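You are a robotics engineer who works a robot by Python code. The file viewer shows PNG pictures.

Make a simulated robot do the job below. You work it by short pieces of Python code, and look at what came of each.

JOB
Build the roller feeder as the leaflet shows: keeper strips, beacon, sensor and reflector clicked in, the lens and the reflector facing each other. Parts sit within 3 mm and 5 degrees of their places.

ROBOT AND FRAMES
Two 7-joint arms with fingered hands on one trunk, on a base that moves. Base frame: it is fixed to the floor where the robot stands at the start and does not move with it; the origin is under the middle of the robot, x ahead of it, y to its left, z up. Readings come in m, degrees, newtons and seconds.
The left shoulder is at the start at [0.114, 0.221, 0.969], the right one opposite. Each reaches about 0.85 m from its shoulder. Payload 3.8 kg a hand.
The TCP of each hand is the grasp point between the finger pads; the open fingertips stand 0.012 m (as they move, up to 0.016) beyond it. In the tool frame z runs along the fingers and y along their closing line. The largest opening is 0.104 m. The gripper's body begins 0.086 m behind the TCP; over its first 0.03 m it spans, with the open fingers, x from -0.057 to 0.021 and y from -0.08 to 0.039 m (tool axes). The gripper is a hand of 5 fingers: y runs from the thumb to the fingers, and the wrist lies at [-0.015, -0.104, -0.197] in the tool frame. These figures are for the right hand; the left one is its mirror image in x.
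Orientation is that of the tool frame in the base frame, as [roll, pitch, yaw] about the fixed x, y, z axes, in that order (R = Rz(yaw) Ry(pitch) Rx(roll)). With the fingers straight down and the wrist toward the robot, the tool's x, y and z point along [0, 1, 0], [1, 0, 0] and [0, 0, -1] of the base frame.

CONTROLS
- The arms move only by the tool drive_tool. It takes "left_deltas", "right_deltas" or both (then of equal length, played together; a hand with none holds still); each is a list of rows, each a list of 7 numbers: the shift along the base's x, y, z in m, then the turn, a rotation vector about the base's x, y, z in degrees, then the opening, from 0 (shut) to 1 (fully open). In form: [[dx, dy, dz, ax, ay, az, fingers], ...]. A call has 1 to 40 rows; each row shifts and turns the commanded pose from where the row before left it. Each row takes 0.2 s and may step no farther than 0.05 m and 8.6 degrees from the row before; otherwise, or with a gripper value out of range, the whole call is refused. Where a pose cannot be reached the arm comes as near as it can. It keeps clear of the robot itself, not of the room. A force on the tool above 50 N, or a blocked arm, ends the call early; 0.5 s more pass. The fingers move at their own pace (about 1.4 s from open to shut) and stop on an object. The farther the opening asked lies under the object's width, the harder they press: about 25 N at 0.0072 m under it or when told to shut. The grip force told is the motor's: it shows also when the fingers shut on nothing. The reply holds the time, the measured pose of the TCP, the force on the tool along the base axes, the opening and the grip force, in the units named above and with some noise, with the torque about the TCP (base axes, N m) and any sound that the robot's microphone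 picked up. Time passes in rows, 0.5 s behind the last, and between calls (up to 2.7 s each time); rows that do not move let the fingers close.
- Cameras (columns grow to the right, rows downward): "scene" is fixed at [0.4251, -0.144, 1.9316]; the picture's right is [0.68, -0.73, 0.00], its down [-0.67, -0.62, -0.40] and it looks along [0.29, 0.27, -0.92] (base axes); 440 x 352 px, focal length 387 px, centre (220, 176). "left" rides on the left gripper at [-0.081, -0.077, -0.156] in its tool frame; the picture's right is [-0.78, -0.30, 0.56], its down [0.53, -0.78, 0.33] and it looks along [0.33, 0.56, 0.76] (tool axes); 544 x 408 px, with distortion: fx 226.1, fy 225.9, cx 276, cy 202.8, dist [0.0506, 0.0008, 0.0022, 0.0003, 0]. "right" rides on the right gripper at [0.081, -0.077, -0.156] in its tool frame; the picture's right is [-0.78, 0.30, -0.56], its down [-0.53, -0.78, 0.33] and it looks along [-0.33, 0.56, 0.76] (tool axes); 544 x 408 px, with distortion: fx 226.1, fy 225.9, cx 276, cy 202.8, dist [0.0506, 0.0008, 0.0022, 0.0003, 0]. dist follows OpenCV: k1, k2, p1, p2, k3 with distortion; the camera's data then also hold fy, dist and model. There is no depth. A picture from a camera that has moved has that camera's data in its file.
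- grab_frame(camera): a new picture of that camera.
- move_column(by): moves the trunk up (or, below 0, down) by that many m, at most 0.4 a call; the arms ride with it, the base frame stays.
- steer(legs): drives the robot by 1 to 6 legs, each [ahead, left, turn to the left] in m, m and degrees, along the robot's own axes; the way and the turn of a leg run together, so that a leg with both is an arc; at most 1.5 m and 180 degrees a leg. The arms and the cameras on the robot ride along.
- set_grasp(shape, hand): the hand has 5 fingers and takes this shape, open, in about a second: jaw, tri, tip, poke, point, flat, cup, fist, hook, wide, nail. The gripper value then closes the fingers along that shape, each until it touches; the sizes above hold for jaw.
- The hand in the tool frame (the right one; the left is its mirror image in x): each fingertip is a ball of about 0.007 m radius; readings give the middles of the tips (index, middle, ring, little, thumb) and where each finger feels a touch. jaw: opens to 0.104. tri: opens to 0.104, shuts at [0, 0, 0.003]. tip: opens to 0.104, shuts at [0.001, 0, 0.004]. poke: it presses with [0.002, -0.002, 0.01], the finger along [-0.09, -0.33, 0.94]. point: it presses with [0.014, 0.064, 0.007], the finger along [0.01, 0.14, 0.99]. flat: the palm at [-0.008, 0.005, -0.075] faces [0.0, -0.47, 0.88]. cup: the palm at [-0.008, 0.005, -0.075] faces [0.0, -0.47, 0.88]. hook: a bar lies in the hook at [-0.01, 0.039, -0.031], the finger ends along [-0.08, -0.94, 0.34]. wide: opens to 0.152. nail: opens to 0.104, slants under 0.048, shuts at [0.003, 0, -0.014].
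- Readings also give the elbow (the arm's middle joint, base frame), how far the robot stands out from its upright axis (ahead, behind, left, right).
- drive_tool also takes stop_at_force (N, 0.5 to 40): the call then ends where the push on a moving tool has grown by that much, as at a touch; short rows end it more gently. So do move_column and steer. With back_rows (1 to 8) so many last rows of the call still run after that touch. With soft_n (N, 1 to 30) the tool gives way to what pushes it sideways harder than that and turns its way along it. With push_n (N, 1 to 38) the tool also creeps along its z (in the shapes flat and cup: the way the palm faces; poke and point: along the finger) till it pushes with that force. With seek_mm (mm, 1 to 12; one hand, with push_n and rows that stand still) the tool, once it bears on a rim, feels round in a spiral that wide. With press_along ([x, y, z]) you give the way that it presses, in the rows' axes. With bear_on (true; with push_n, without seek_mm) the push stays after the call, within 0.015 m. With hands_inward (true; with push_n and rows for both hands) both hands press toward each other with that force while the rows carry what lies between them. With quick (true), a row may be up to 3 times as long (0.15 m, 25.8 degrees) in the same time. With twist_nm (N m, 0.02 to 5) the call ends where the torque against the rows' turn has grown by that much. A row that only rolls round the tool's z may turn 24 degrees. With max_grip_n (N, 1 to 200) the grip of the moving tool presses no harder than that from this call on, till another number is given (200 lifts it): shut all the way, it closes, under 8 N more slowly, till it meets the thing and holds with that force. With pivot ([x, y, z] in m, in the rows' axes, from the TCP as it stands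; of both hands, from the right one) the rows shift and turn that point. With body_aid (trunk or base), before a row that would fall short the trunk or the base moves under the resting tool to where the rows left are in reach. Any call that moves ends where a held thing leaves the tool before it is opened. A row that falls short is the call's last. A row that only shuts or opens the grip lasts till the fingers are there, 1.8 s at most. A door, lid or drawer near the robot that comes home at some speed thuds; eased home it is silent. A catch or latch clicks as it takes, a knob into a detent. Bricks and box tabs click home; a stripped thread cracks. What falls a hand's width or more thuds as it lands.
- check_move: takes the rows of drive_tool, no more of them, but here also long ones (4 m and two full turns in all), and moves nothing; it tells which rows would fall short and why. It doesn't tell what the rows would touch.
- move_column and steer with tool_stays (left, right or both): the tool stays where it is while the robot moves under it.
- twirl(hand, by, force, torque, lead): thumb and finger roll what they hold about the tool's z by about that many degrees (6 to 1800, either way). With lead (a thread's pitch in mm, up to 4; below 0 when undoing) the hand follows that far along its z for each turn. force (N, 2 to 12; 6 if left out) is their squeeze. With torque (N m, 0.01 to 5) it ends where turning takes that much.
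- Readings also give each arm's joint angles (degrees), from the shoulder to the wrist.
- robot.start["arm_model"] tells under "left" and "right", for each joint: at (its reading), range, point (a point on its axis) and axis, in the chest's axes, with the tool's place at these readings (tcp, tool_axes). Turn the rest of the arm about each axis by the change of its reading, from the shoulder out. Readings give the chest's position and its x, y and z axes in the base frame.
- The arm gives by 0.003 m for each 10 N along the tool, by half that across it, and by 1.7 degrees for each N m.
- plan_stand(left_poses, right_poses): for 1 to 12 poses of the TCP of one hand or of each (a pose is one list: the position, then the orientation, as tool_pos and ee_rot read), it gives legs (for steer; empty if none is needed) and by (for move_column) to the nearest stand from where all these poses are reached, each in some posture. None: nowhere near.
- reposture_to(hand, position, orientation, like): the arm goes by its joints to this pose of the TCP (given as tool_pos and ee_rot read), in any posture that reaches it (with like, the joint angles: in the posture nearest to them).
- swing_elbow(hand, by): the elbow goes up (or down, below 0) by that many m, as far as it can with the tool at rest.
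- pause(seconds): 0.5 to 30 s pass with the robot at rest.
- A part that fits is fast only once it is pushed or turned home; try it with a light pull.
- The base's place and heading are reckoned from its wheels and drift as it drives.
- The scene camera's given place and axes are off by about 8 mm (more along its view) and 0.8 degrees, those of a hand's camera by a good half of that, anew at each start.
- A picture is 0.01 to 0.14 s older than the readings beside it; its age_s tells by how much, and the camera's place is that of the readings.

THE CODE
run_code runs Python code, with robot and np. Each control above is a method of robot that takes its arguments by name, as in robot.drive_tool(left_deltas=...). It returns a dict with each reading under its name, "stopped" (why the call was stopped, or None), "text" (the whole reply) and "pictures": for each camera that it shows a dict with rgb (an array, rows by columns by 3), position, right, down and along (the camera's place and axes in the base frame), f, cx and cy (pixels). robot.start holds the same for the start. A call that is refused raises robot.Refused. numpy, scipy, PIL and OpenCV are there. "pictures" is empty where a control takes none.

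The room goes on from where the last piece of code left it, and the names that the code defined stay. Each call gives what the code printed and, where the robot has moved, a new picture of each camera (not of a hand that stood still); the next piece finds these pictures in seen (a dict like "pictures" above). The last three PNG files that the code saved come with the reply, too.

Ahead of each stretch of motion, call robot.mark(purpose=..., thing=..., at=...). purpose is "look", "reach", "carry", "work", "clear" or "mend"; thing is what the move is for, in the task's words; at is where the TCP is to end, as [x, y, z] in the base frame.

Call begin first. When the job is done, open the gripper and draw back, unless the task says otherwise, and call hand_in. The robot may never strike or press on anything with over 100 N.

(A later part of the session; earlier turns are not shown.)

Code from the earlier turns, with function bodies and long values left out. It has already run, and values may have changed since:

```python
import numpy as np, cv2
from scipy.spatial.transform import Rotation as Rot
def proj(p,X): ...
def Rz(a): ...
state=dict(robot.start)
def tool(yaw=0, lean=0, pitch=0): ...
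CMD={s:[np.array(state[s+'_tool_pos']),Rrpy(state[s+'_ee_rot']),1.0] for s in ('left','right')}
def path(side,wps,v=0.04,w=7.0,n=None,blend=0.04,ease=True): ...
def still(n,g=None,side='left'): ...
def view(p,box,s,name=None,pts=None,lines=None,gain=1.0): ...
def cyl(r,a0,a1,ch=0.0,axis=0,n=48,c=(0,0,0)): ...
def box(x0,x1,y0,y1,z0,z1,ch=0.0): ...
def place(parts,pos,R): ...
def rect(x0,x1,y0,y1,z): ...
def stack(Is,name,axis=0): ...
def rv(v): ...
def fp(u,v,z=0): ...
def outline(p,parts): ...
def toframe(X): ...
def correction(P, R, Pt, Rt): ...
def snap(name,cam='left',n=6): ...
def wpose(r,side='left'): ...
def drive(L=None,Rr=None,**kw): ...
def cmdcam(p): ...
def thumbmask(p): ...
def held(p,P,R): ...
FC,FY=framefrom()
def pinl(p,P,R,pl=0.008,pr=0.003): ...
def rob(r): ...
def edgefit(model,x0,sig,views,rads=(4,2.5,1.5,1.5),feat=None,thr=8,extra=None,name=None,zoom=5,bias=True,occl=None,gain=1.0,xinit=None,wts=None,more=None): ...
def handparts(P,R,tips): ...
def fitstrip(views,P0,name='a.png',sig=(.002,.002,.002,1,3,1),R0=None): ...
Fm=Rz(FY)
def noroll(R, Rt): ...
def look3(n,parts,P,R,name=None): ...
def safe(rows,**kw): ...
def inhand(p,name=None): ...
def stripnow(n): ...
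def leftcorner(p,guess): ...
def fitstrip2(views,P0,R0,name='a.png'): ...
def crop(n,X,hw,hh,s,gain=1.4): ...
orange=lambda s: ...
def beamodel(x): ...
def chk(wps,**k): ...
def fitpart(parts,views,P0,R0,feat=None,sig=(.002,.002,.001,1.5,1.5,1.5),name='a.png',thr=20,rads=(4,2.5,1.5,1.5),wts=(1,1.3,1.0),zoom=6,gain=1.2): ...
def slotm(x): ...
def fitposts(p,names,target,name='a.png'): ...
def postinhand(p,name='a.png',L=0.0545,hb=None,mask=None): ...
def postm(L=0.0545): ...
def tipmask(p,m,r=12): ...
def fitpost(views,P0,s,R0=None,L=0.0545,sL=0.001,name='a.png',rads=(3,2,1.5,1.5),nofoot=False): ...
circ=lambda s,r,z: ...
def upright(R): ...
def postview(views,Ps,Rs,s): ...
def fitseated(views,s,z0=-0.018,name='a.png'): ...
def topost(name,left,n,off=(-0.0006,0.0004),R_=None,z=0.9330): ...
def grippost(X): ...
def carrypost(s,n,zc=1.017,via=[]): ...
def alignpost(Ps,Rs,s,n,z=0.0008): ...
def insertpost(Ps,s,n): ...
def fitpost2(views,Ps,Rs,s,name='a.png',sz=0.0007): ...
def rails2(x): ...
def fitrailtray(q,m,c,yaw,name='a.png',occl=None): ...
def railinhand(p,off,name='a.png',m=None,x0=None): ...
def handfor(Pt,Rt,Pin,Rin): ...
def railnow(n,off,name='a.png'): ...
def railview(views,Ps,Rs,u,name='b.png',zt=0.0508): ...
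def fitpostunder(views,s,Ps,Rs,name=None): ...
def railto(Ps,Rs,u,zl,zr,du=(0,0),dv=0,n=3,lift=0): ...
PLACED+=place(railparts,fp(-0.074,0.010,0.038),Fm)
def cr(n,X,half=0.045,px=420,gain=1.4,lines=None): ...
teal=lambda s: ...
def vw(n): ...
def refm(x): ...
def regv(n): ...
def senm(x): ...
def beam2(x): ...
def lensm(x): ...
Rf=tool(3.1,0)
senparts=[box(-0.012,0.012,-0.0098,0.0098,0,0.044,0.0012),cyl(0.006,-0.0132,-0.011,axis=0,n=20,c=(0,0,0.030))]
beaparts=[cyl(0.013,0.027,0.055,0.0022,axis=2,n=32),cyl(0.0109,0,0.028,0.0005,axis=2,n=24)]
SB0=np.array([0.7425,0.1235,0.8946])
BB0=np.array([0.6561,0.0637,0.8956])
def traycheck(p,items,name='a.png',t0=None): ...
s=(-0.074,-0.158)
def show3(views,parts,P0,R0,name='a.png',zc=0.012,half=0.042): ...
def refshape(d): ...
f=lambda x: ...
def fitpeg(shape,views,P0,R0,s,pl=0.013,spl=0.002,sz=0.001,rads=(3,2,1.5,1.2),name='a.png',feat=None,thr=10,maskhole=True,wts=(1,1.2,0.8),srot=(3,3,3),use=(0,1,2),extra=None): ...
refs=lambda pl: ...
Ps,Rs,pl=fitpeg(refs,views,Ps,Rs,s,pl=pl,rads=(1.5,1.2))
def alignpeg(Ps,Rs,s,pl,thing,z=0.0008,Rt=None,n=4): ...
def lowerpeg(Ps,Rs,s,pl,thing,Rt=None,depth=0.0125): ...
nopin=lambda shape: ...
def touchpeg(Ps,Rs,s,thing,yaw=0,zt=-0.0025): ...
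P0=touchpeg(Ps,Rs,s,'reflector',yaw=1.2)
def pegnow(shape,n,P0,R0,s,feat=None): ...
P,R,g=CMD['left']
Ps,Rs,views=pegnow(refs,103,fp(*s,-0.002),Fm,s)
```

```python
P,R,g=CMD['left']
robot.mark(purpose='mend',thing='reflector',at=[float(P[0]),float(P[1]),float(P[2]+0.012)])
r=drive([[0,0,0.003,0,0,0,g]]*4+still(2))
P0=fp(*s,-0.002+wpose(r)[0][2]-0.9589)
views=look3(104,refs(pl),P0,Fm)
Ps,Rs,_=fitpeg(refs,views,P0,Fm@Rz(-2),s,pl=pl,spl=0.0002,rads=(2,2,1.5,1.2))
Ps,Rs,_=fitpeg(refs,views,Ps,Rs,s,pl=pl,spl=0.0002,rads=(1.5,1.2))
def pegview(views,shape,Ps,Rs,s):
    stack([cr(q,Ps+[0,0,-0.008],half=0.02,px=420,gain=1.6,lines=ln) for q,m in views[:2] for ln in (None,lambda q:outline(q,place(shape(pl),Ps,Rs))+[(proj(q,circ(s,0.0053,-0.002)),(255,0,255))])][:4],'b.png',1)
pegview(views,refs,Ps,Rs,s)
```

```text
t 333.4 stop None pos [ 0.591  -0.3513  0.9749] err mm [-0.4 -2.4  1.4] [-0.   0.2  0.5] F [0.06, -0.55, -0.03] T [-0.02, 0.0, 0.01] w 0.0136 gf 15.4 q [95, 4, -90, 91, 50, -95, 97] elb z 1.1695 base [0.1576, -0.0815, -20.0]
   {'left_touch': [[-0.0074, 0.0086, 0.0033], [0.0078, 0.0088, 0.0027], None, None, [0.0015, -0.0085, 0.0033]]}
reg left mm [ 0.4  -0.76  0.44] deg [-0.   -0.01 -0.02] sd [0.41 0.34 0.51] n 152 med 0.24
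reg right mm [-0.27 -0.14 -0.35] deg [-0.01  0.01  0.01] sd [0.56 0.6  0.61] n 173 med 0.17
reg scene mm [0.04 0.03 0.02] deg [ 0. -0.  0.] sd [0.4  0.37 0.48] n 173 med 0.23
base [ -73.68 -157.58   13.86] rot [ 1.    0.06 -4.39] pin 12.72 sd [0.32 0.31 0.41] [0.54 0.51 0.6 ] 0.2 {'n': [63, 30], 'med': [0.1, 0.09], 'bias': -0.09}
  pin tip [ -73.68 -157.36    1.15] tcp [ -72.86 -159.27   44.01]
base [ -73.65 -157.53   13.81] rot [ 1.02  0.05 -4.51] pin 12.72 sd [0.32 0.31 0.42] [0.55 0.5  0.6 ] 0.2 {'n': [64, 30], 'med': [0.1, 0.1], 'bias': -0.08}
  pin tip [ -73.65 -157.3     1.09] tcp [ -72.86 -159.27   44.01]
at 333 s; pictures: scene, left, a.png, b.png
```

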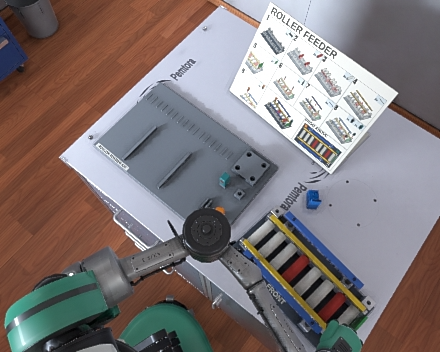

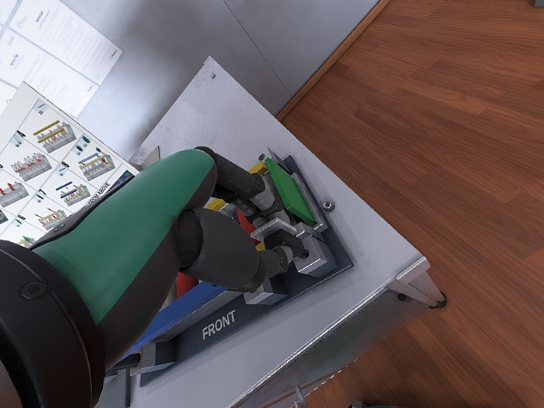

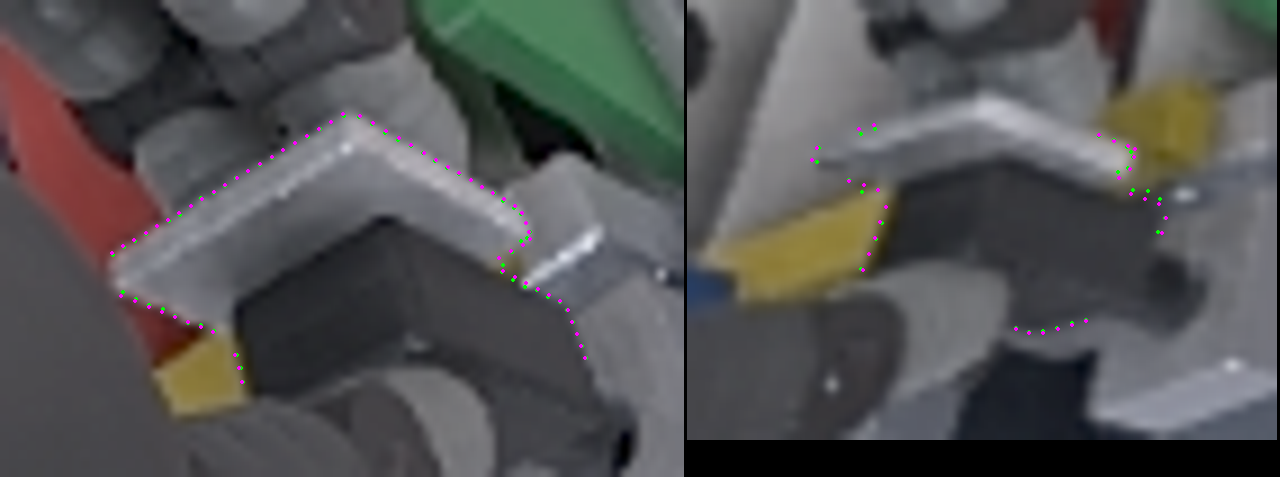

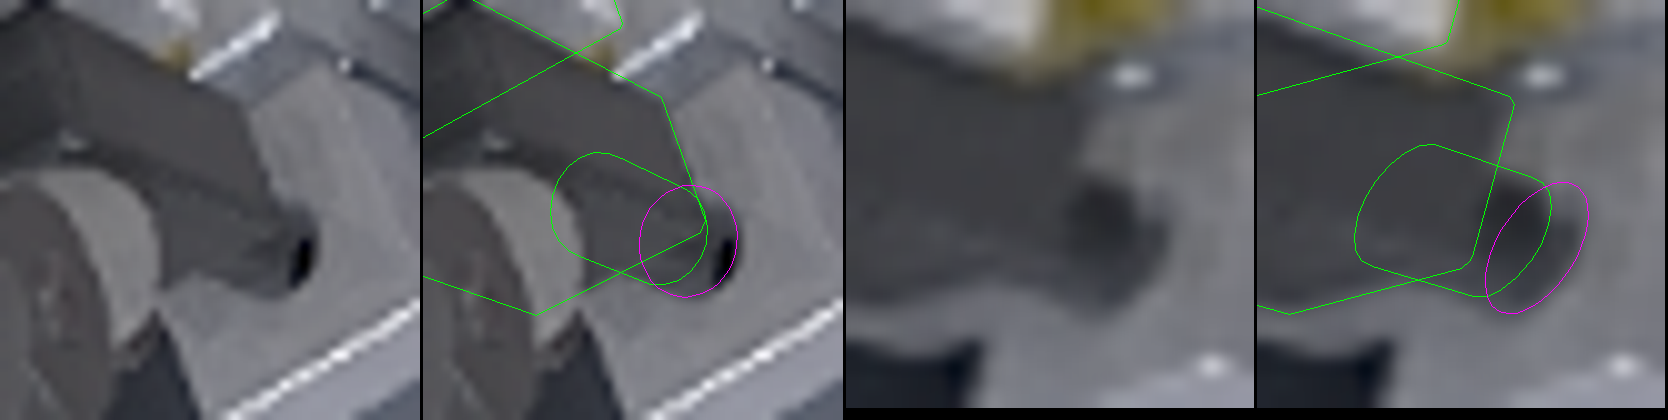

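```python
g=CMD['left'][2]
Ph,Rh=correction(Ps,Rs,fp(s[0]+0.0001,s[1]+0.0001,toframe(Ps)[2]-0.001),Fm@rv([0.4,0,-1.0]))
robot.mark(purpose='mend',thing='reflector',at=[float(v) for v in Ph+[0,0,-0.0155]])
rows=path('left',[(Ph,Rh,g)],n=2,ease=False)+[[0,0,-0.0015,0,0,0,g]]*2+[[0,0,-0.0025,0,0,0,g]]*4+[[0,0,-0.0012,0,0,0,g]]*2+still(2)
r=safe(rows,stop_at_force=5)
if r['stopped']: CMD['left'][0]=np.r_[CMD['left'][0][:2],wpose(r)[0][2]-0.001]
P0=fp(*s,max(-0.002,-0.002+wpose(r)[0][2]-0.9589))
Ps,Rs,views=pegnow(refs,105,P0,Fm,s)
```

```text
t 336.3 stop None pos [ 0.5904 -0.3513  0.9569] err mm [-0.7 -2.5 -0.1] [ 0.4 -0.2 -0.1] F [0.52, 0.2, 1.29] T [0.01, -0.01, -0.04] w 0.0143 gf 18.7 q [94, 3, -91, 90, 49, -96, 100] elb z 1.1628 base [0.1577, -0.0815, -20.1]
   {'left_touch': [[-0.0086, 0.0087, 0.0032], [0.0093, 0.0082, 0.003], None, None, [-0.0003, -0.0087, 0.0034]], 'heard': 'snap'}
reg left mm [-0.94  0.35 -0.  ] deg [ 0. -0.  0.] sd [0.5  0.35 0.51] n 100 med 0.25
reg right mm [-0.31 -0.08 -0.31] deg [-0.01  0.02  0.01] sd [0.58 0.6  0.62] n 136 med 0.11
reg scene mm [0.04 0.03 0.02] deg [ 0. -0.  0.] sd [0.4  0.37 0.48] n 174 med 0.23
base [ -73.84 -158.05   -1.87] rot [ 0.41 -0.85  0.44] pin 12.72 sd [0.31 0.31 0.46] [0.52 0.48 0.66] 0.2 {'n': [69, 33], 'med': [0.1, 0.19], 'bias': -0.06}
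  pin tip [ -73.65 -157.96  -14.59] tcp [ -73.02 -159.09   27.46]
base [ -73.83 -158.05   -1.84] rot [ 0.44 -0.89  0.44] pin 12.72 sd [0.31 0.31 0.46] [0.52 0.48 0.65] 0.2 {'n': [69, 33], 'med': [0.09, 0.19], 'bias': -0.06}
  pin tip [ -73.64 -157.95  -14.56] tcp [ -73.02 -159.09   27.46]
at 336 s; pictures: scene, left, a.png
```

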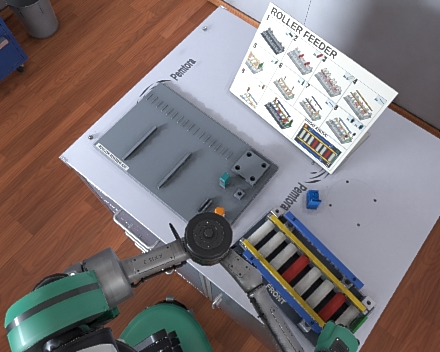

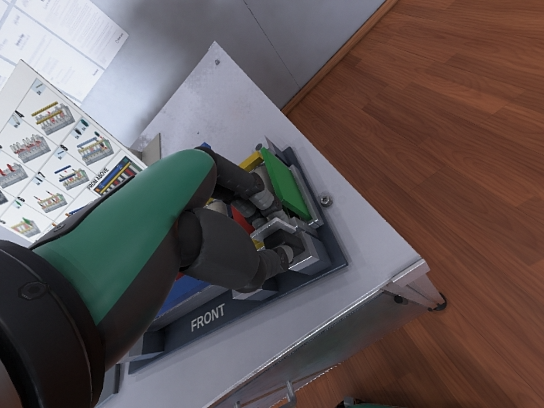

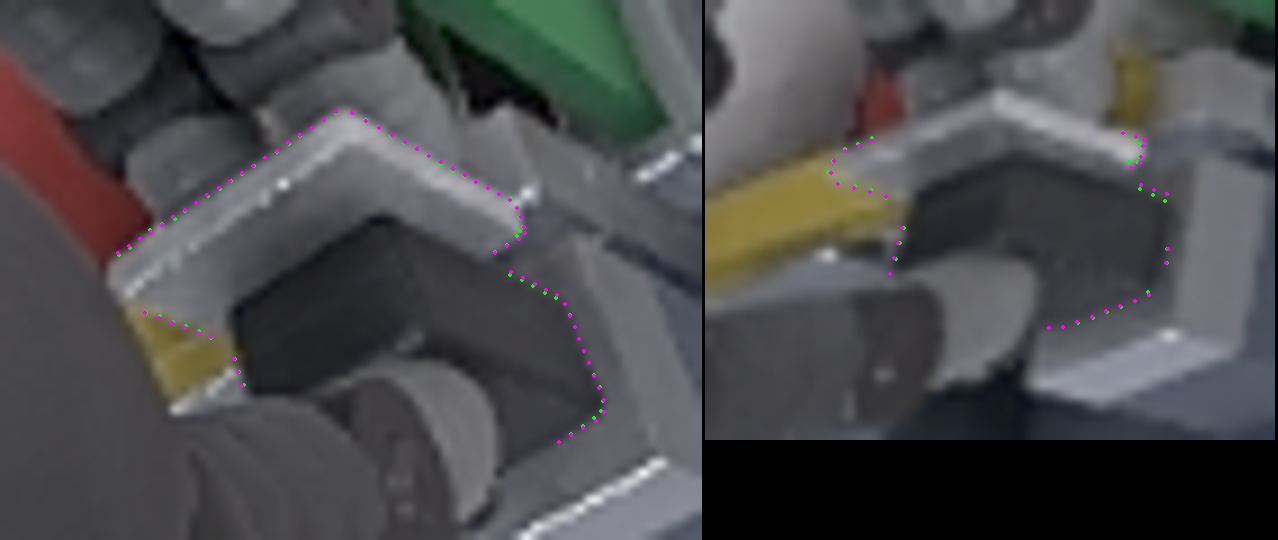

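```python
P,R,g=CMD['left']
robot.mark(purpose='work',thing='reflector',at=[float(P[0]),float(P[1]),float(P[2])])
r=drive([[0,0,-0.0012,0,0,0,g]]*3+still(2))
r=drive([[0,0,0.0015,0,0,0,g]]*2+[[0,0,0.001,0,0,0,g]]+[[0,0,0.0006,0,0,0,g]]*2+still(4))
```

```text
t 337.4 stop None pos [ 0.5906 -0.3511  0.9564] err mm [-0.5 -2.3  3. ] [-0.2  0.1 -0.1] F [0.35, 0.69, 6.96] T [0.01, 0.01, -0.01] w 0.0141 gf 17.8 q [93, 4, -91, 90, 49, -96, 100] elb z 1.1564 base [0.1576, -0.0815, -20.0]
   {'left_touch': [[-0.0086, 0.0089, 0.0025], [0.0091, 0.0091, 0.0028], None, None, [-0.0007, -0.0098, 0.0033]]}
t 339.3 stop None pos [ 0.5907 -0.3513  0.9572] err mm [-0.4 -2.5 -1.4] [-0.1  0.2 -0.1] F [-0.43, 0.51, -1.38] T [0.04, -0.01, -0.01] w 0.014 gf 17.3 q [93, 4, -91, 90, 49, -96, 100] elb z 1.1627 base [0.1576, -0.0815, -20.0]
   {'left_touch': [[-0.0074, 0.0092, 0.0033], [0.0088, 0.0089, 0.004], None, None, [0.0002, -0.0086, 0.0035]]}
at 339 s; pictures: scene
```

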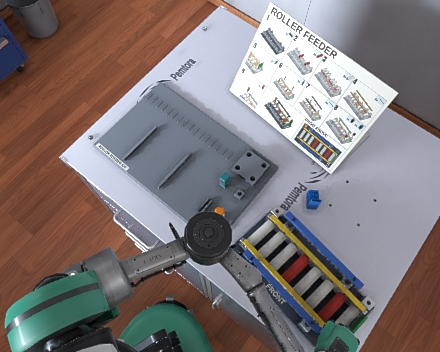

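```python
r=drive([[0,0,0.00045,0,0,0,g]]*2+still(4))
Ps,Rs,views=pegnow(refs,106,fp(*s,-0.002),Fm,s)
```

```text
t 340.6 stop None pos [ 0.5912 -0.3502  0.9575] err mm [ 0.1 -1.4 -2. ] [-0.1  0.2  0. ] F [-1.21, 0.96, -4.41] T [0.01, -0.06, -0.05] w 0.0142 gf 16.3 q [93, 4, -91, 90, 49, -96, 100] elb z 1.1627 base [0.1576, -0.0815, -20.0]
   {'left_touch': [[-0.009, 0.0088, 0.0025], [0.0092, 0.0084, 0.0032], None, None, [0.0003, -0.0094, 0.0026]]}
reg left mm [-0.97 -0.7  -1.2 ] deg [-0.    0.01 -0.  ] sd [0.54 0.35 0.54] n 100 med 0.29
reg right mm [-0.32 -0.08 -0.31] deg [-0.01  0.02  0.01] sd [0.59 0.6  0.62] n 133 med 0.13
reg scene mm [0.04 0.03 0.02] deg [ 0. -0.  0.] sd [0.4  0.37 0.48] n 174 med 0.22
base [ -73.92 -158.04   -1.74] rot [ 0.36 -0.63  0.57] pin 12.72 sd [0.31 0.31 0.48] [0.53 0.48 0.66] 0.2 {'n': [68, 31], 'med': [0.09, 0.14], 'bias': -0.07}
  pin tip [ -73.78 -157.96  -14.46] tcp [ -72.92 -159.24   28.57]
base [ -73.95 -158.06   -1.67] rot [ 0.42 -0.67  0.62] pin 12.72 sd [0.31 0.31 0.48] [0.53 0.48 0.66] 0.2 {'n': [69, 31], 'med': [0.09, 0.2], 'bias': -0.07}
  pin tip [ -73.81 -157.97  -14.38] tcp [ -72.92 -159.24   28.57]
at 341 s; pictures: scene, a.png
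```

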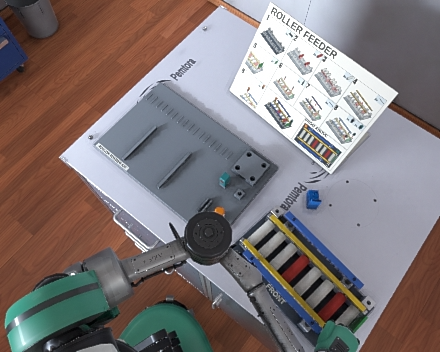

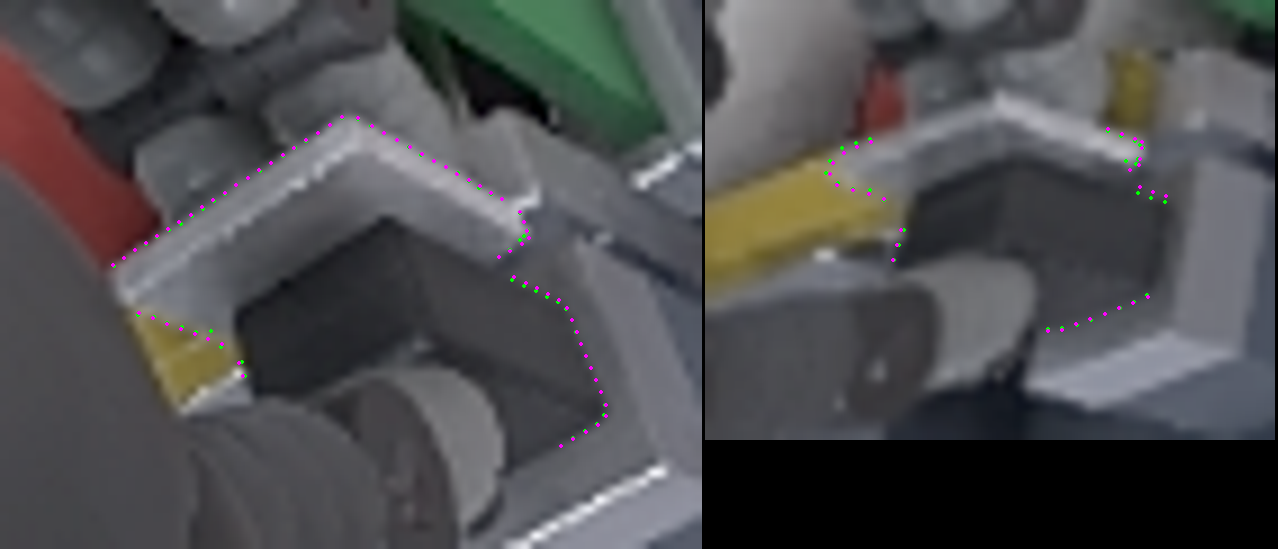

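```python
P,R,g=CMD['left']
robot.mark(purpose='clear',thing='reflector',at=[float(P[0]),float(P[1]),1.02])
r=drive([[0,0,-0.0018,0,0,0,g],[0,0,0,0,0,0,0.22]])
print(r.get('heard'))
PLACED+=place(refs(pl)[:2],fp(*s,-0.002),Fm)
P,R,g=CMD['left']
pre=SB0+[0.0017,0.0012,0.044+0.020]
robot.mark(purpose='reach',thing='sensor',at=[float(v) for v in pre])
rows=path('left',[(np.r_[P[:2],1.03],R,0.22),(np.r_[pre[:2],1.02],Rf,0.3),(pre,Rf,0.3)],v=0.04,w=7.5,blend=0.025)
print(len(rows)); r=safe(rows+still(2,0.3))
p=snap('L107'); t=traycheck(p,[(senparts,SB0),(beaparts,BB0)])
qc=cmdcam(p); view(qc,(240,200,340,290),10,'b.png',lines=outline(qc,place(senparts,SB0+t,Rz(3.1))),gain=1.4)
print(state['left_fingertips'])
```

```text
t 342.1 stop None pos [ 0.5913 -0.3506  0.957 ] err mm [ 0.2 -1.8 -0.7] [-0.1  0.3  0. ] F [-0.3, 0.2, 0.7] T [-0.02, -0.02, -0.01] w 0.0219 gf 0.2 q [93, 4, -91, 90, 49, -96, 100] elb z 1.1608 base [0.1577, -0.0815, -20.0]
None
18
t 346.2 stop None pos [0.7431 0.1235 0.9603] err mm [-1.1 -1.2  1.7] [-0.1  0.1  0.2] F [-0.37, -0.28, -0.04] T [0.01, 0.0, -0.02] w 0.0302 gf 0.1 q [84, 88, -81, 119, 56, -67, 62] elb z 1.1733 base [0.1576, -0.0815, -20.0]
reg left mm [-0.36 -0.5  -0.63] deg [ 0.  0. -0.] sd [0.4  0.37 0.72] n 133 med 0.28
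by frame [ 2.12  2.01 -0.08]
shift [ 1.63  1.72 -0.58] [0.04 0.06 0.28] {'n': [160], 'med': [0.1], 'bias': -0.03}
[[-0.0088, 0.022, 0.0032], [0.0086, 0.0218, 0.0041], [0.0251, -0.0068, -0.0552], [0.036, -0.008, -0.0624], [-0.0005, -0.0228, 0.0026]]
at 346 s; pictures: scene, left, a.png, b.png
```

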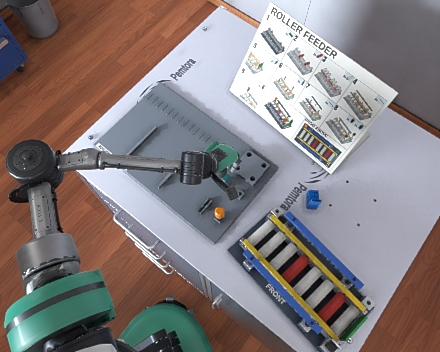

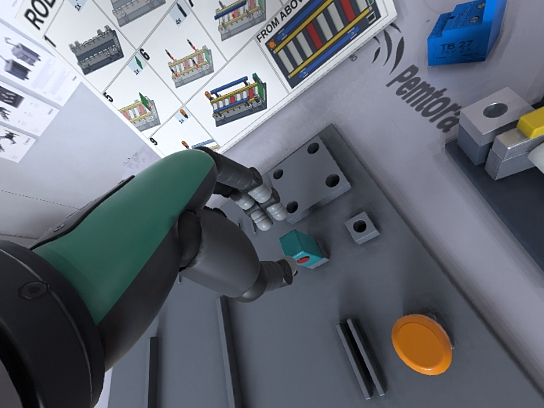

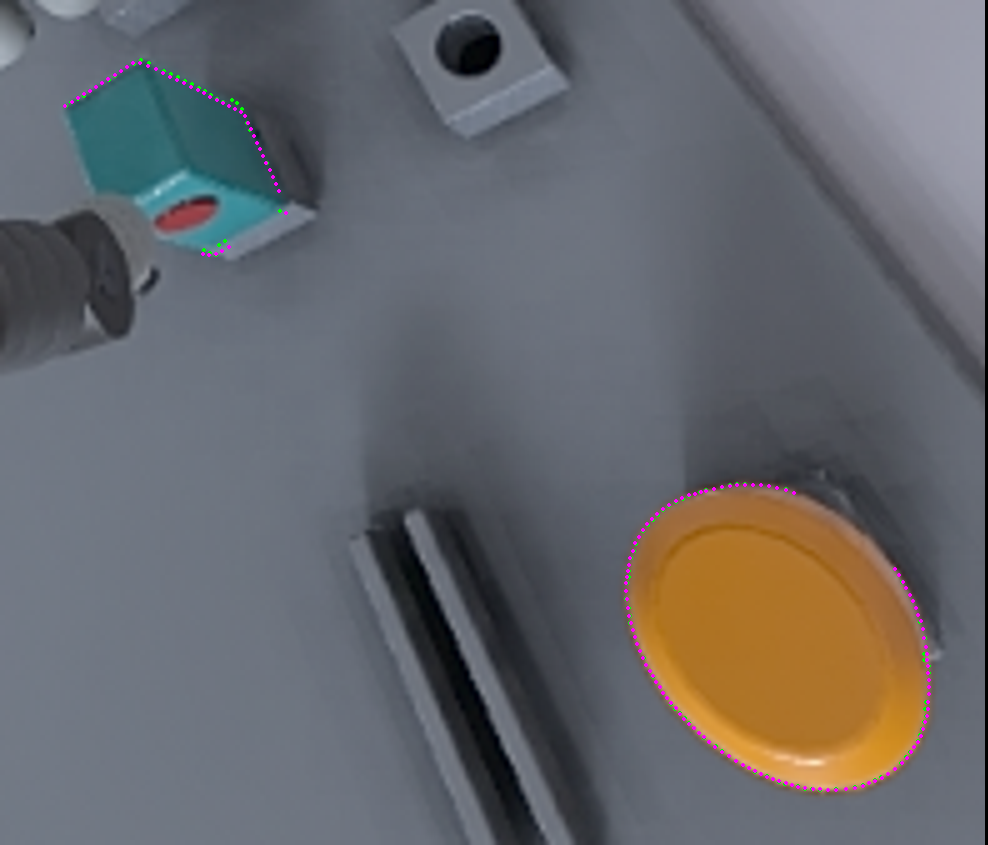

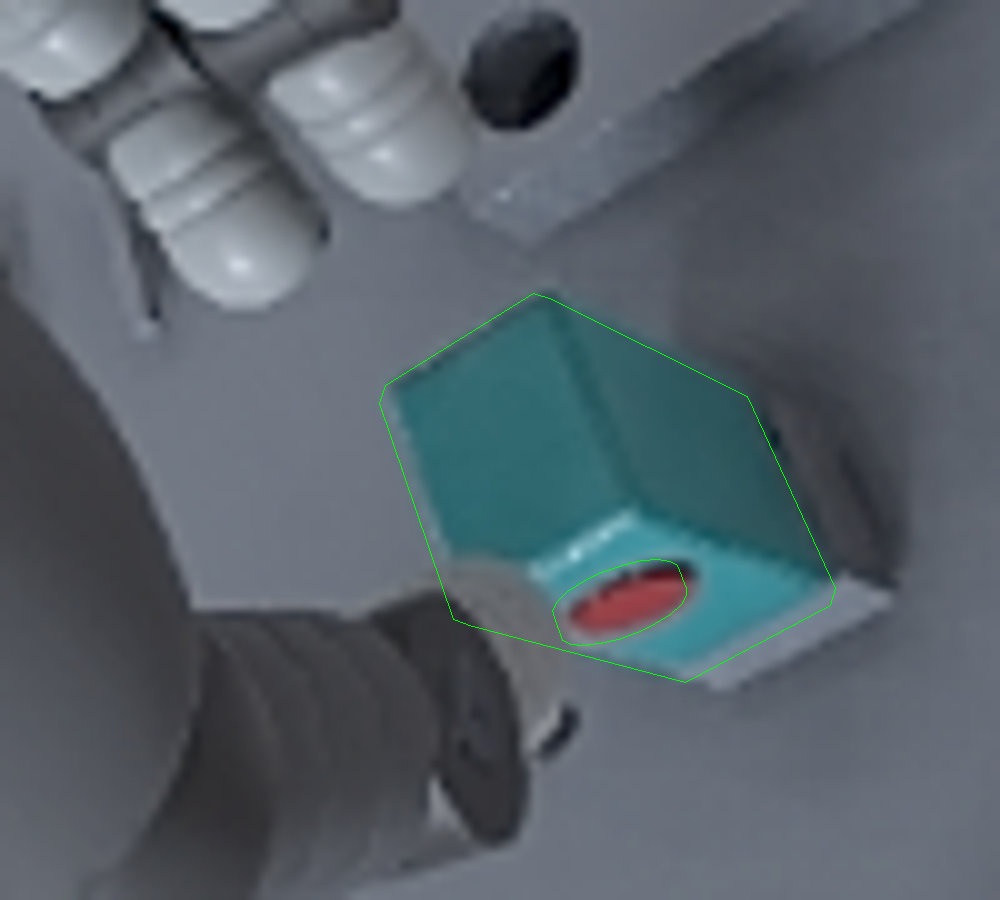

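```python
m=tipmask(p,thumbmask(p))
f=lambda x:place([box(-0.012,0.012,-x[3]/2,x[3]/2,0,0.044,0.0015)],SB0+x[:3],Rz(3.1))
for ft in (None,teal):
    x,sd,info=edgefit(f,np.r_[t,0.0196],[.001,.001,.0004,.001],[(qc,m)],rads=(2,1.5,1.5),thr=12,name='a.png' if ft is None else 'b.png',zoom=10,gain=1.4,feat=ft)
    print((x*1000).round(2),(sd*1000).round(2),info)
```

```text
[ 2.06  1.02 -0.76 18.74] [0.26 0.24 0.38 0.38] {'n': [62], 'med': [0.27], 'bias': -0.09}
[ 2.87  1.4  -0.58 19.25] [0.23 0.27 0.39 0.45] {'n': [55], 'med': [0.11], 'bias': -0.02}
at 346 s; pictures: a.png, b.png
```

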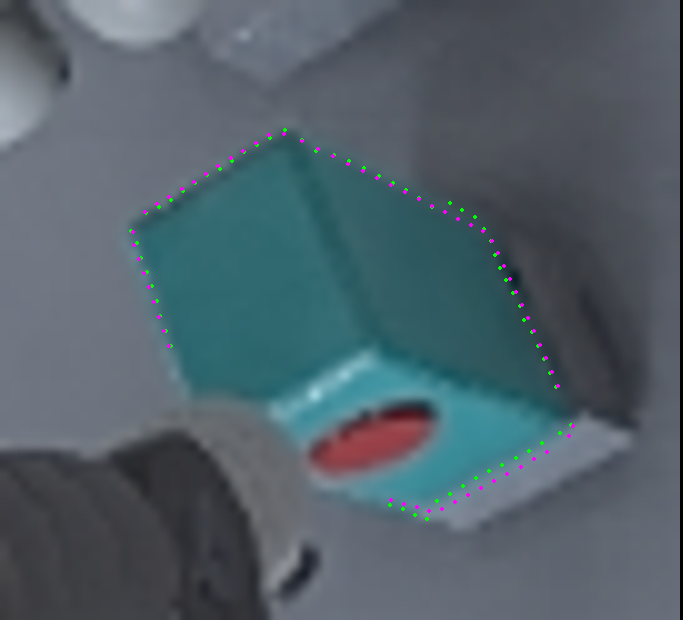

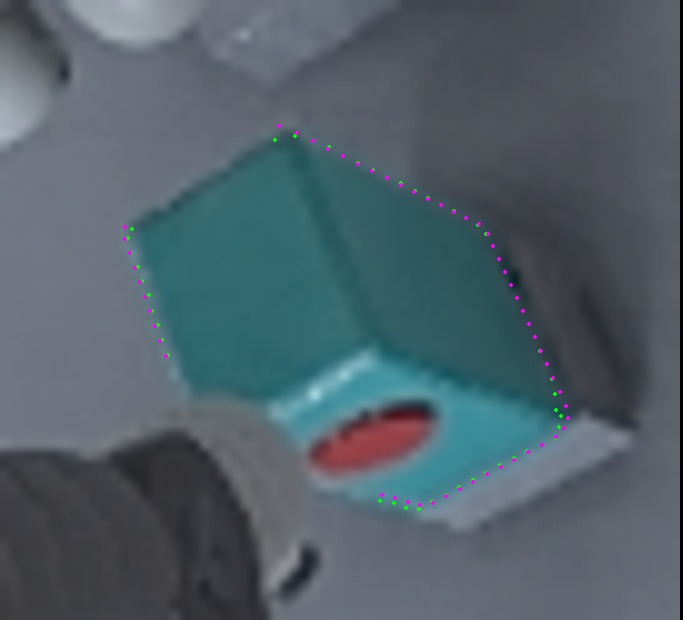

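```python
tg=np.array([0.7449,0.1247,0.9343])
robot.mark(purpose='reach',thing='sensor',at=[float(v) for v in tg])
rows=path('left',[(tg+[0,0,0.016],Rf,0.3),(tg,Rf,0.3)],v=0.009,blend=0.005)
r=safe(rows+still(2,0.3))
p=snap('L108'); qc=cmdcam(p); m=tipmask(p,thumbmask(p))
t2=traycheck(p,[(beaparts,BB0)],name=None)
senbox=lambda w=0.0192:[box(-0.012,0.012,-w/2,w/2,0.001,0.044,0.0015)]
x,sd,info=edgefit(lambda x:place(senbox(),SB0+x[:3],Rz(3.1)),t2+[0.0005,-0.0005,0],[.001,.001,.0004],[(qc,m)],rads=(2,1.5,1.5),thr=12,name='a.png',zoom=10,gain=1.4)
P,R,g=CMD['left']; print((x*1000).round(2),info,'top in tool',(R.T@(SB0+x+[0,0,0.044]-P)*1000).round(2),state['left_fingertips'])
```

```text
t 347.7 stop None pos [0.7449 0.1228 0.9341] err mm [ 0.  -1.9 -0.2] [-0.2  0.1  0.1] F [0.46, 0.28, 0.27] T [-0.02, 0.03, 0.02] w 0.0302 gf 0.1 q [81, 88, -83, 119, 53, -64, 64] elb z 1.1676 base [0.1577, -0.0815, -20.0]
reg left mm [ 0.08 -0.23 -0.56] deg [0. 0. 0.] sd [0.43 0.38 0.68] n 121 med 0.28
by frame [1.25 2.91 0.95]
shift [ 1.13  2.2  -0.35] [0.06 0.07 0.39] {'n': [128], 'med': [0.12], 'bias': -0.09}
[ 1.75  1.41 -0.66] {'n': [68], 'med': [0.16], 'bias': -0.14} top in tool [ 0.24 -0.64 -3.64] [[-0.0088, 0.022, 0.0032], [0.0086, 0.0218, 0.0041], [0.0251, -0.0068, -0.0552], [0.036, -0.008, -0.0624], [-0.0005, -0.0228, 0.0026]]
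at 348 s; pictures: scene, left, a.png
```

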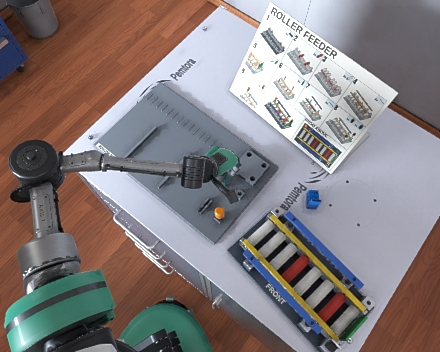

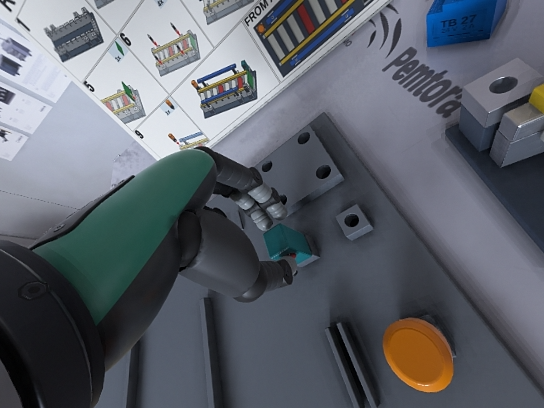

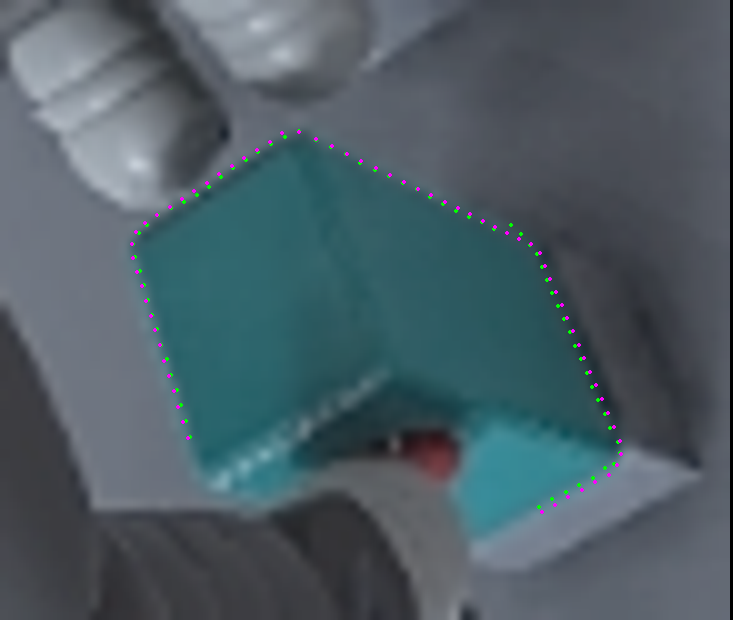

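```python
GR=0.16
robot.mark(purpose='reach',thing='sensor',at=[float(v) for v in CMD['left'][0]])
r=drive([[0,0,0,0,0,0,GR]]+still(2,GR))
print(r['left_fingertips'])
p=snap('L109'); qc=cmdcam(p); view(qc,(240,200,340,290),10,'b.png',lines=outline(qc,place(senbox(),SB0+x,Rz(3.1))),gain=1.4)
```

```text
t 349.2 stop None pos [0.7449 0.123  0.9341] err mm [ 0.  -1.7 -0.2] [-0.1  0.1  0.2] F [0.1, 0.17, 0.0] T [-0.01, -0.03, 0.02] w 0.0193 gf 13.3 q [81, 88, -83, 119, 53, -64, 64] elb z 1.1676 base [0.1577, -0.0815, -20.0]
   {'left_touch': [[-0.0091, 0.0106, 0.0042], [0.0094, 0.0122, 0.0038], None, None, [0.0006, -0.0128, 0.0023]]}
[[-0.0087, 0.0159, 0.0049], [0.0087, 0.0168, 0.0029], [0.0248, -0.0069, -0.0625], [0.0365, -0.0073, -0.0697], [-0.0003, -0.0185, 0.0019]]
at 349 s; pictures: scene, left, b.png
```

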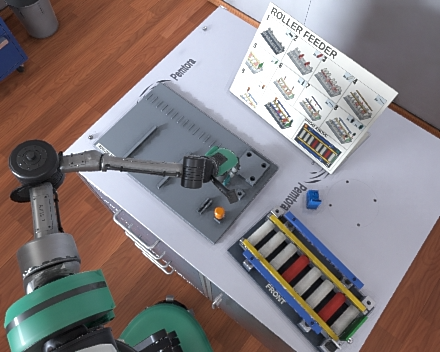

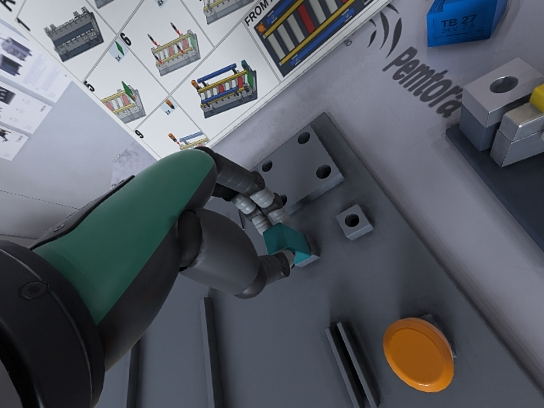

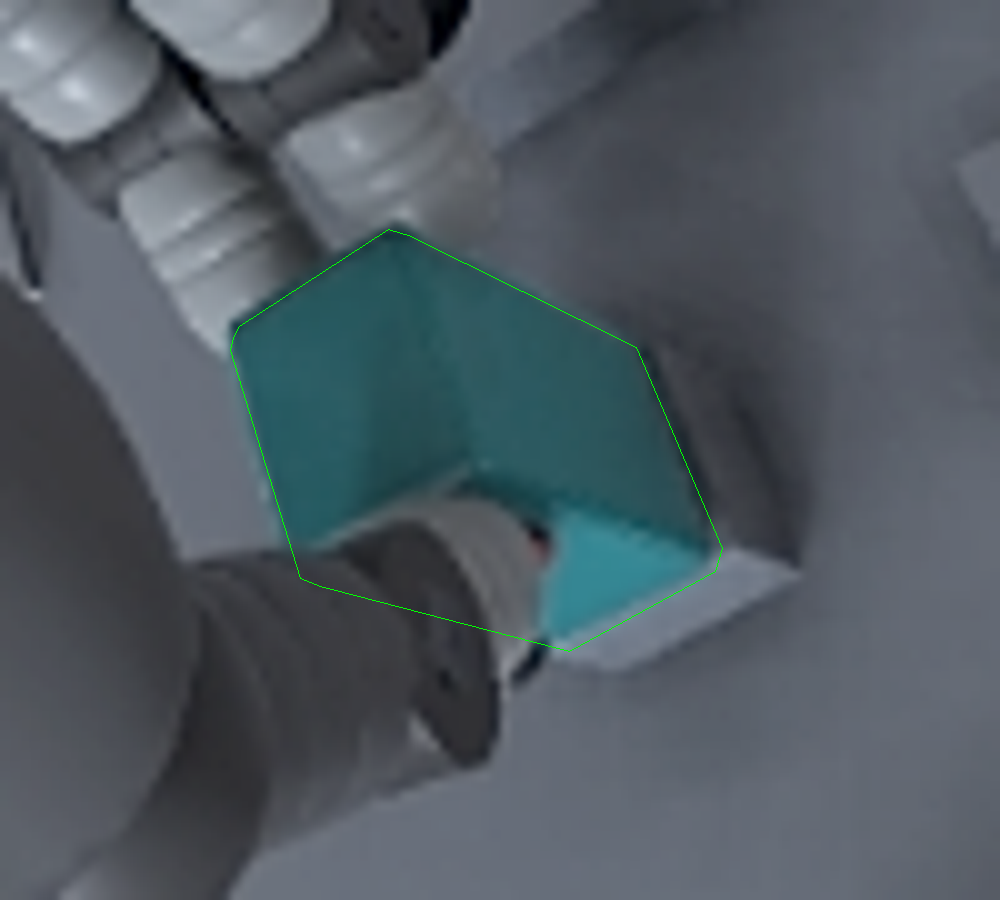

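```python
P,R,g=CMD['left']; s=(0.074,-0.158)
Rh=tool(FY,0); tg=fp(s[0]+0.001,s[1]+0.001,-0.002+0.051+0.010)
robot.mark(purpose='carry',thing='sensor',at=[float(v) for v in tg])
rows=path('left',[(np.r_[P[:2],1.048],R,GR),(np.r_[tg[:2],1.048],Rh,GR),(tg,Rh,GR)],v=0.033,blend=0.025)
print(len(rows)); r=safe(rows+still(3,GR))
def sens(pl,d=None):
    d=DS if d is None else d
    return [box(-d[0]/2,d[0]/2,-d[1]/2,d[1]/2,0,d[2],0.0014),cyl(0.0048,-pl,0.001,0.0005,axis=2,n=20)]
DS=[0.024,0.0194,0.0425]
P,R=wpose(state); P0=P+Fm@[-0.0005,0.0003,-0.0385]
views=look3(110,sens(pl),P0,Fm)
show3(views,sens(pl),P0,Fm); show3(views,None,P0,Fm,'b.png')
```

```text
22
t 354.4 stop None pos [ 0.7376 -0.3654  0.9891] err mm [ 0.9 -2.7  0. ] [-0.1 -0.3  0.3] F [-0.01, 0.39, -0.27] T [0.0, 0.0, 0.04] w 0.0202 gf 13.0 q [96, -2, -88, 56, 52, -81, 75] elb z 1.1768 base [0.1577, -0.0815, -20.0]
   {'left_touch': [[-0.0086, 0.0102, 0.0037], [0.0097, 0.0116, 0.0031], None, None, [0.0009, -0.0134, 0.0019]]}
reg left mm [-0.53 -0.01 -0.03] deg [0.   0.   0.01] sd [0.32 0.37 0.48] n 89 med 0.19
reg right mm [-0.38 -0.11 -0.36] deg [-0.01  0.02  0.01] sd [0.54 0.61 0.61] n 210 med 0.19
reg scene mm [0.05 0.02 0.02] deg [ 0. -0.  0.] sd [0.46 0.43 0.49] n 108 med 0.41
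at 354 s; pictures: scene, left, a.png, b.png
```

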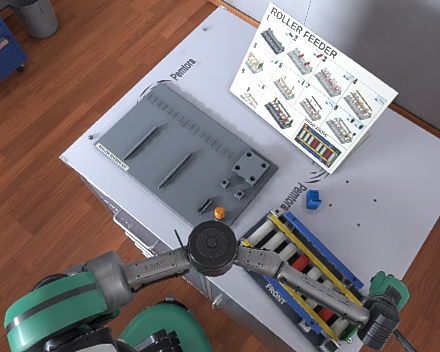

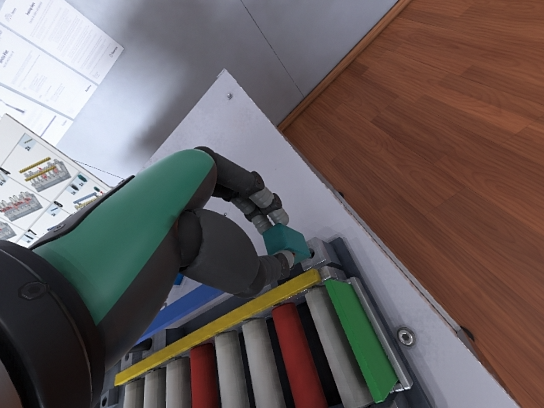

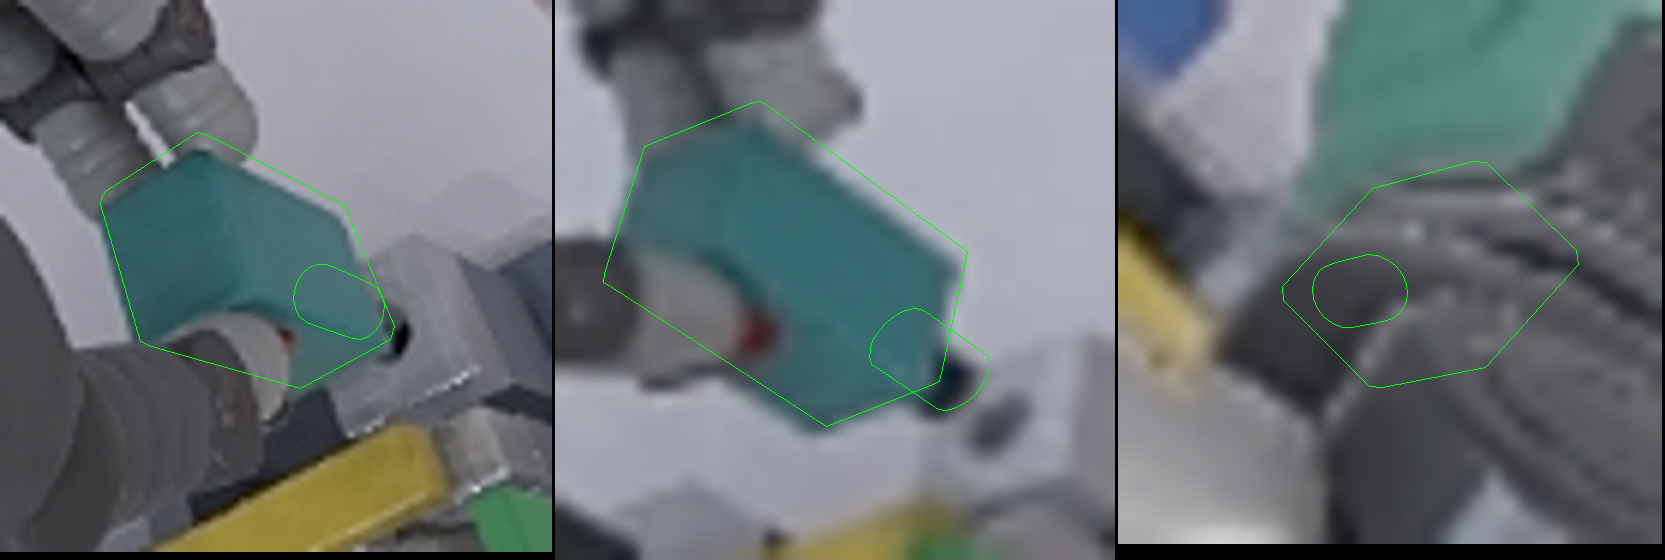

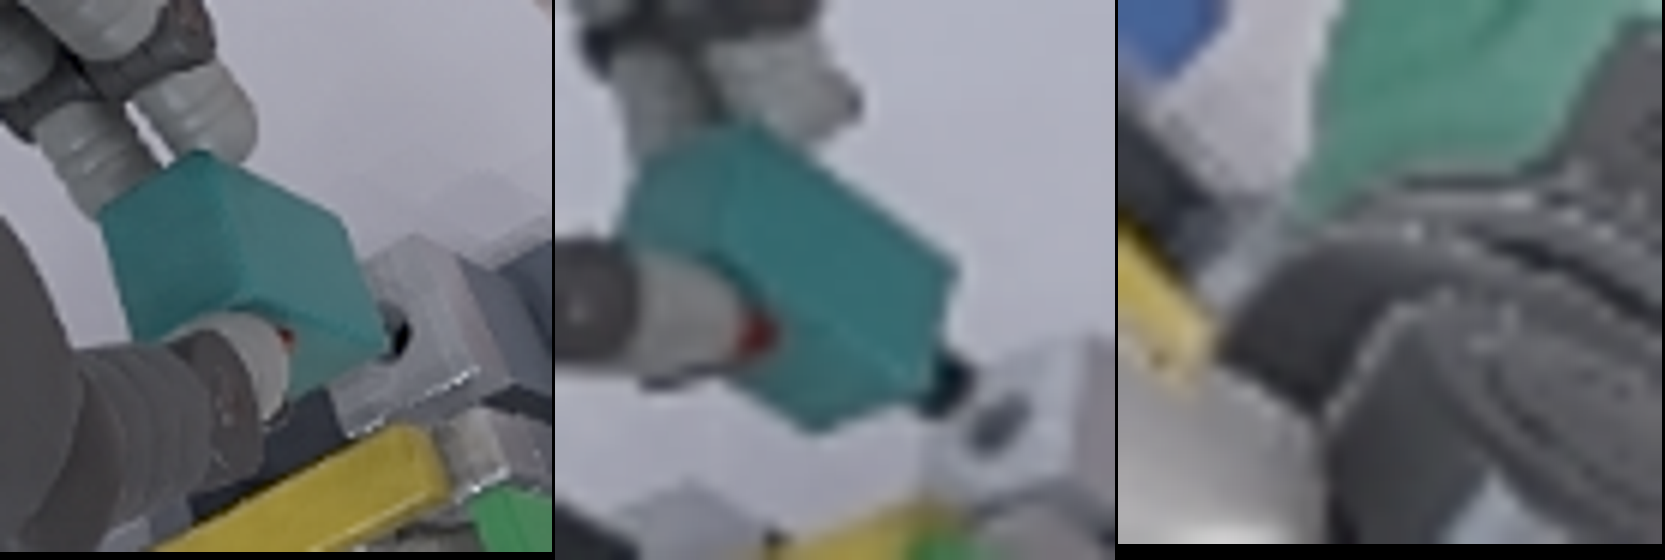

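```python
Ps,Rs,pl2=fitpeg(sens,views,P0+Fm@[-0.0015,0.0005,0],Fm,s,pl=pl,spl=0.0005,use=(0,1))
Ps,Rs,pl2=fitpeg(sens,views,Ps,Rs,s,pl=pl,spl=0.0005,rads=(1.5,1.2),use=(0,1))
qL=views[0][0]; vv=[(qL,tipmask(qL,views[0][1])),views[1]]
x,sd,info=edgefit(lambda x:place(sens(x[9],x[6:9]),Ps+Fm@x[:3],Rs@rv(x[3:6])),np.r_[np.zeros(6),DS,pl],[.001,.001,.001,2,2,2,.001,.001,.001,.0005],vv,rads=(1.5,1.2),thr=10)
print((x[:3]*1000).round(2),x[3:6].round(2),(x[6:]*1000).round(2),(sd[6:]*1000).round(2),info)
sq=lambda s:(rect(s[0]-0.013,s[0]+0.013,s[1]-0.013,s[1]+0.013,-0.002)@Fm.T+FC)[[0,1,2,3,0]]
stack([cr(q,Ps+[0,0,-0.012],half=0.028,px=640,gain=1.4,lines=lambda q:outline(q,place(sens(pl2),Ps,Rs))+[(proj(q,circ(s,0.0053,-0.002)),(255,0,255)),(proj(q,sq(s)),(255,0,255))]) for q,m in views[:2]],'b.png',1)
```

```text
base [  74.52 -157.82   20.59] rot [ 0.41 -0.89 -1.1 ] pin 12.72 sd [0.47 0.37 0.61] [0.57 0.74 1.35] 0.5 {'n': [55, 23], 'med': [0.1, 0.04], 'bias': 0.0}
  pin tip [  74.72 -157.73    7.88] tcp [  74.08 -158.85   59.17]
base [  74.62 -157.74   20.56] rot [ 0.5  -1.07 -1.42] pin 12.72 sd [0.46 0.36 0.61] [0.57 0.72 1.34] 0.5 {'n': [55, 22], 'med': [0.09, 0.05], 'bias': 0.01}
  pin tip [  74.86 -157.63    7.85] tcp [  74.08 -158.85   59.17]
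[-0.14 -0.01  0.11] [ 0.17 -0.05  0.21] [24.14 19.61 42.48 12.61] [0.48 0.35 0.73 0.46] {'n': [61, 25], 'med': [0.09, 0.04], 'bias': -0.02}
at 354 s; pictures: a.png, b.png
```

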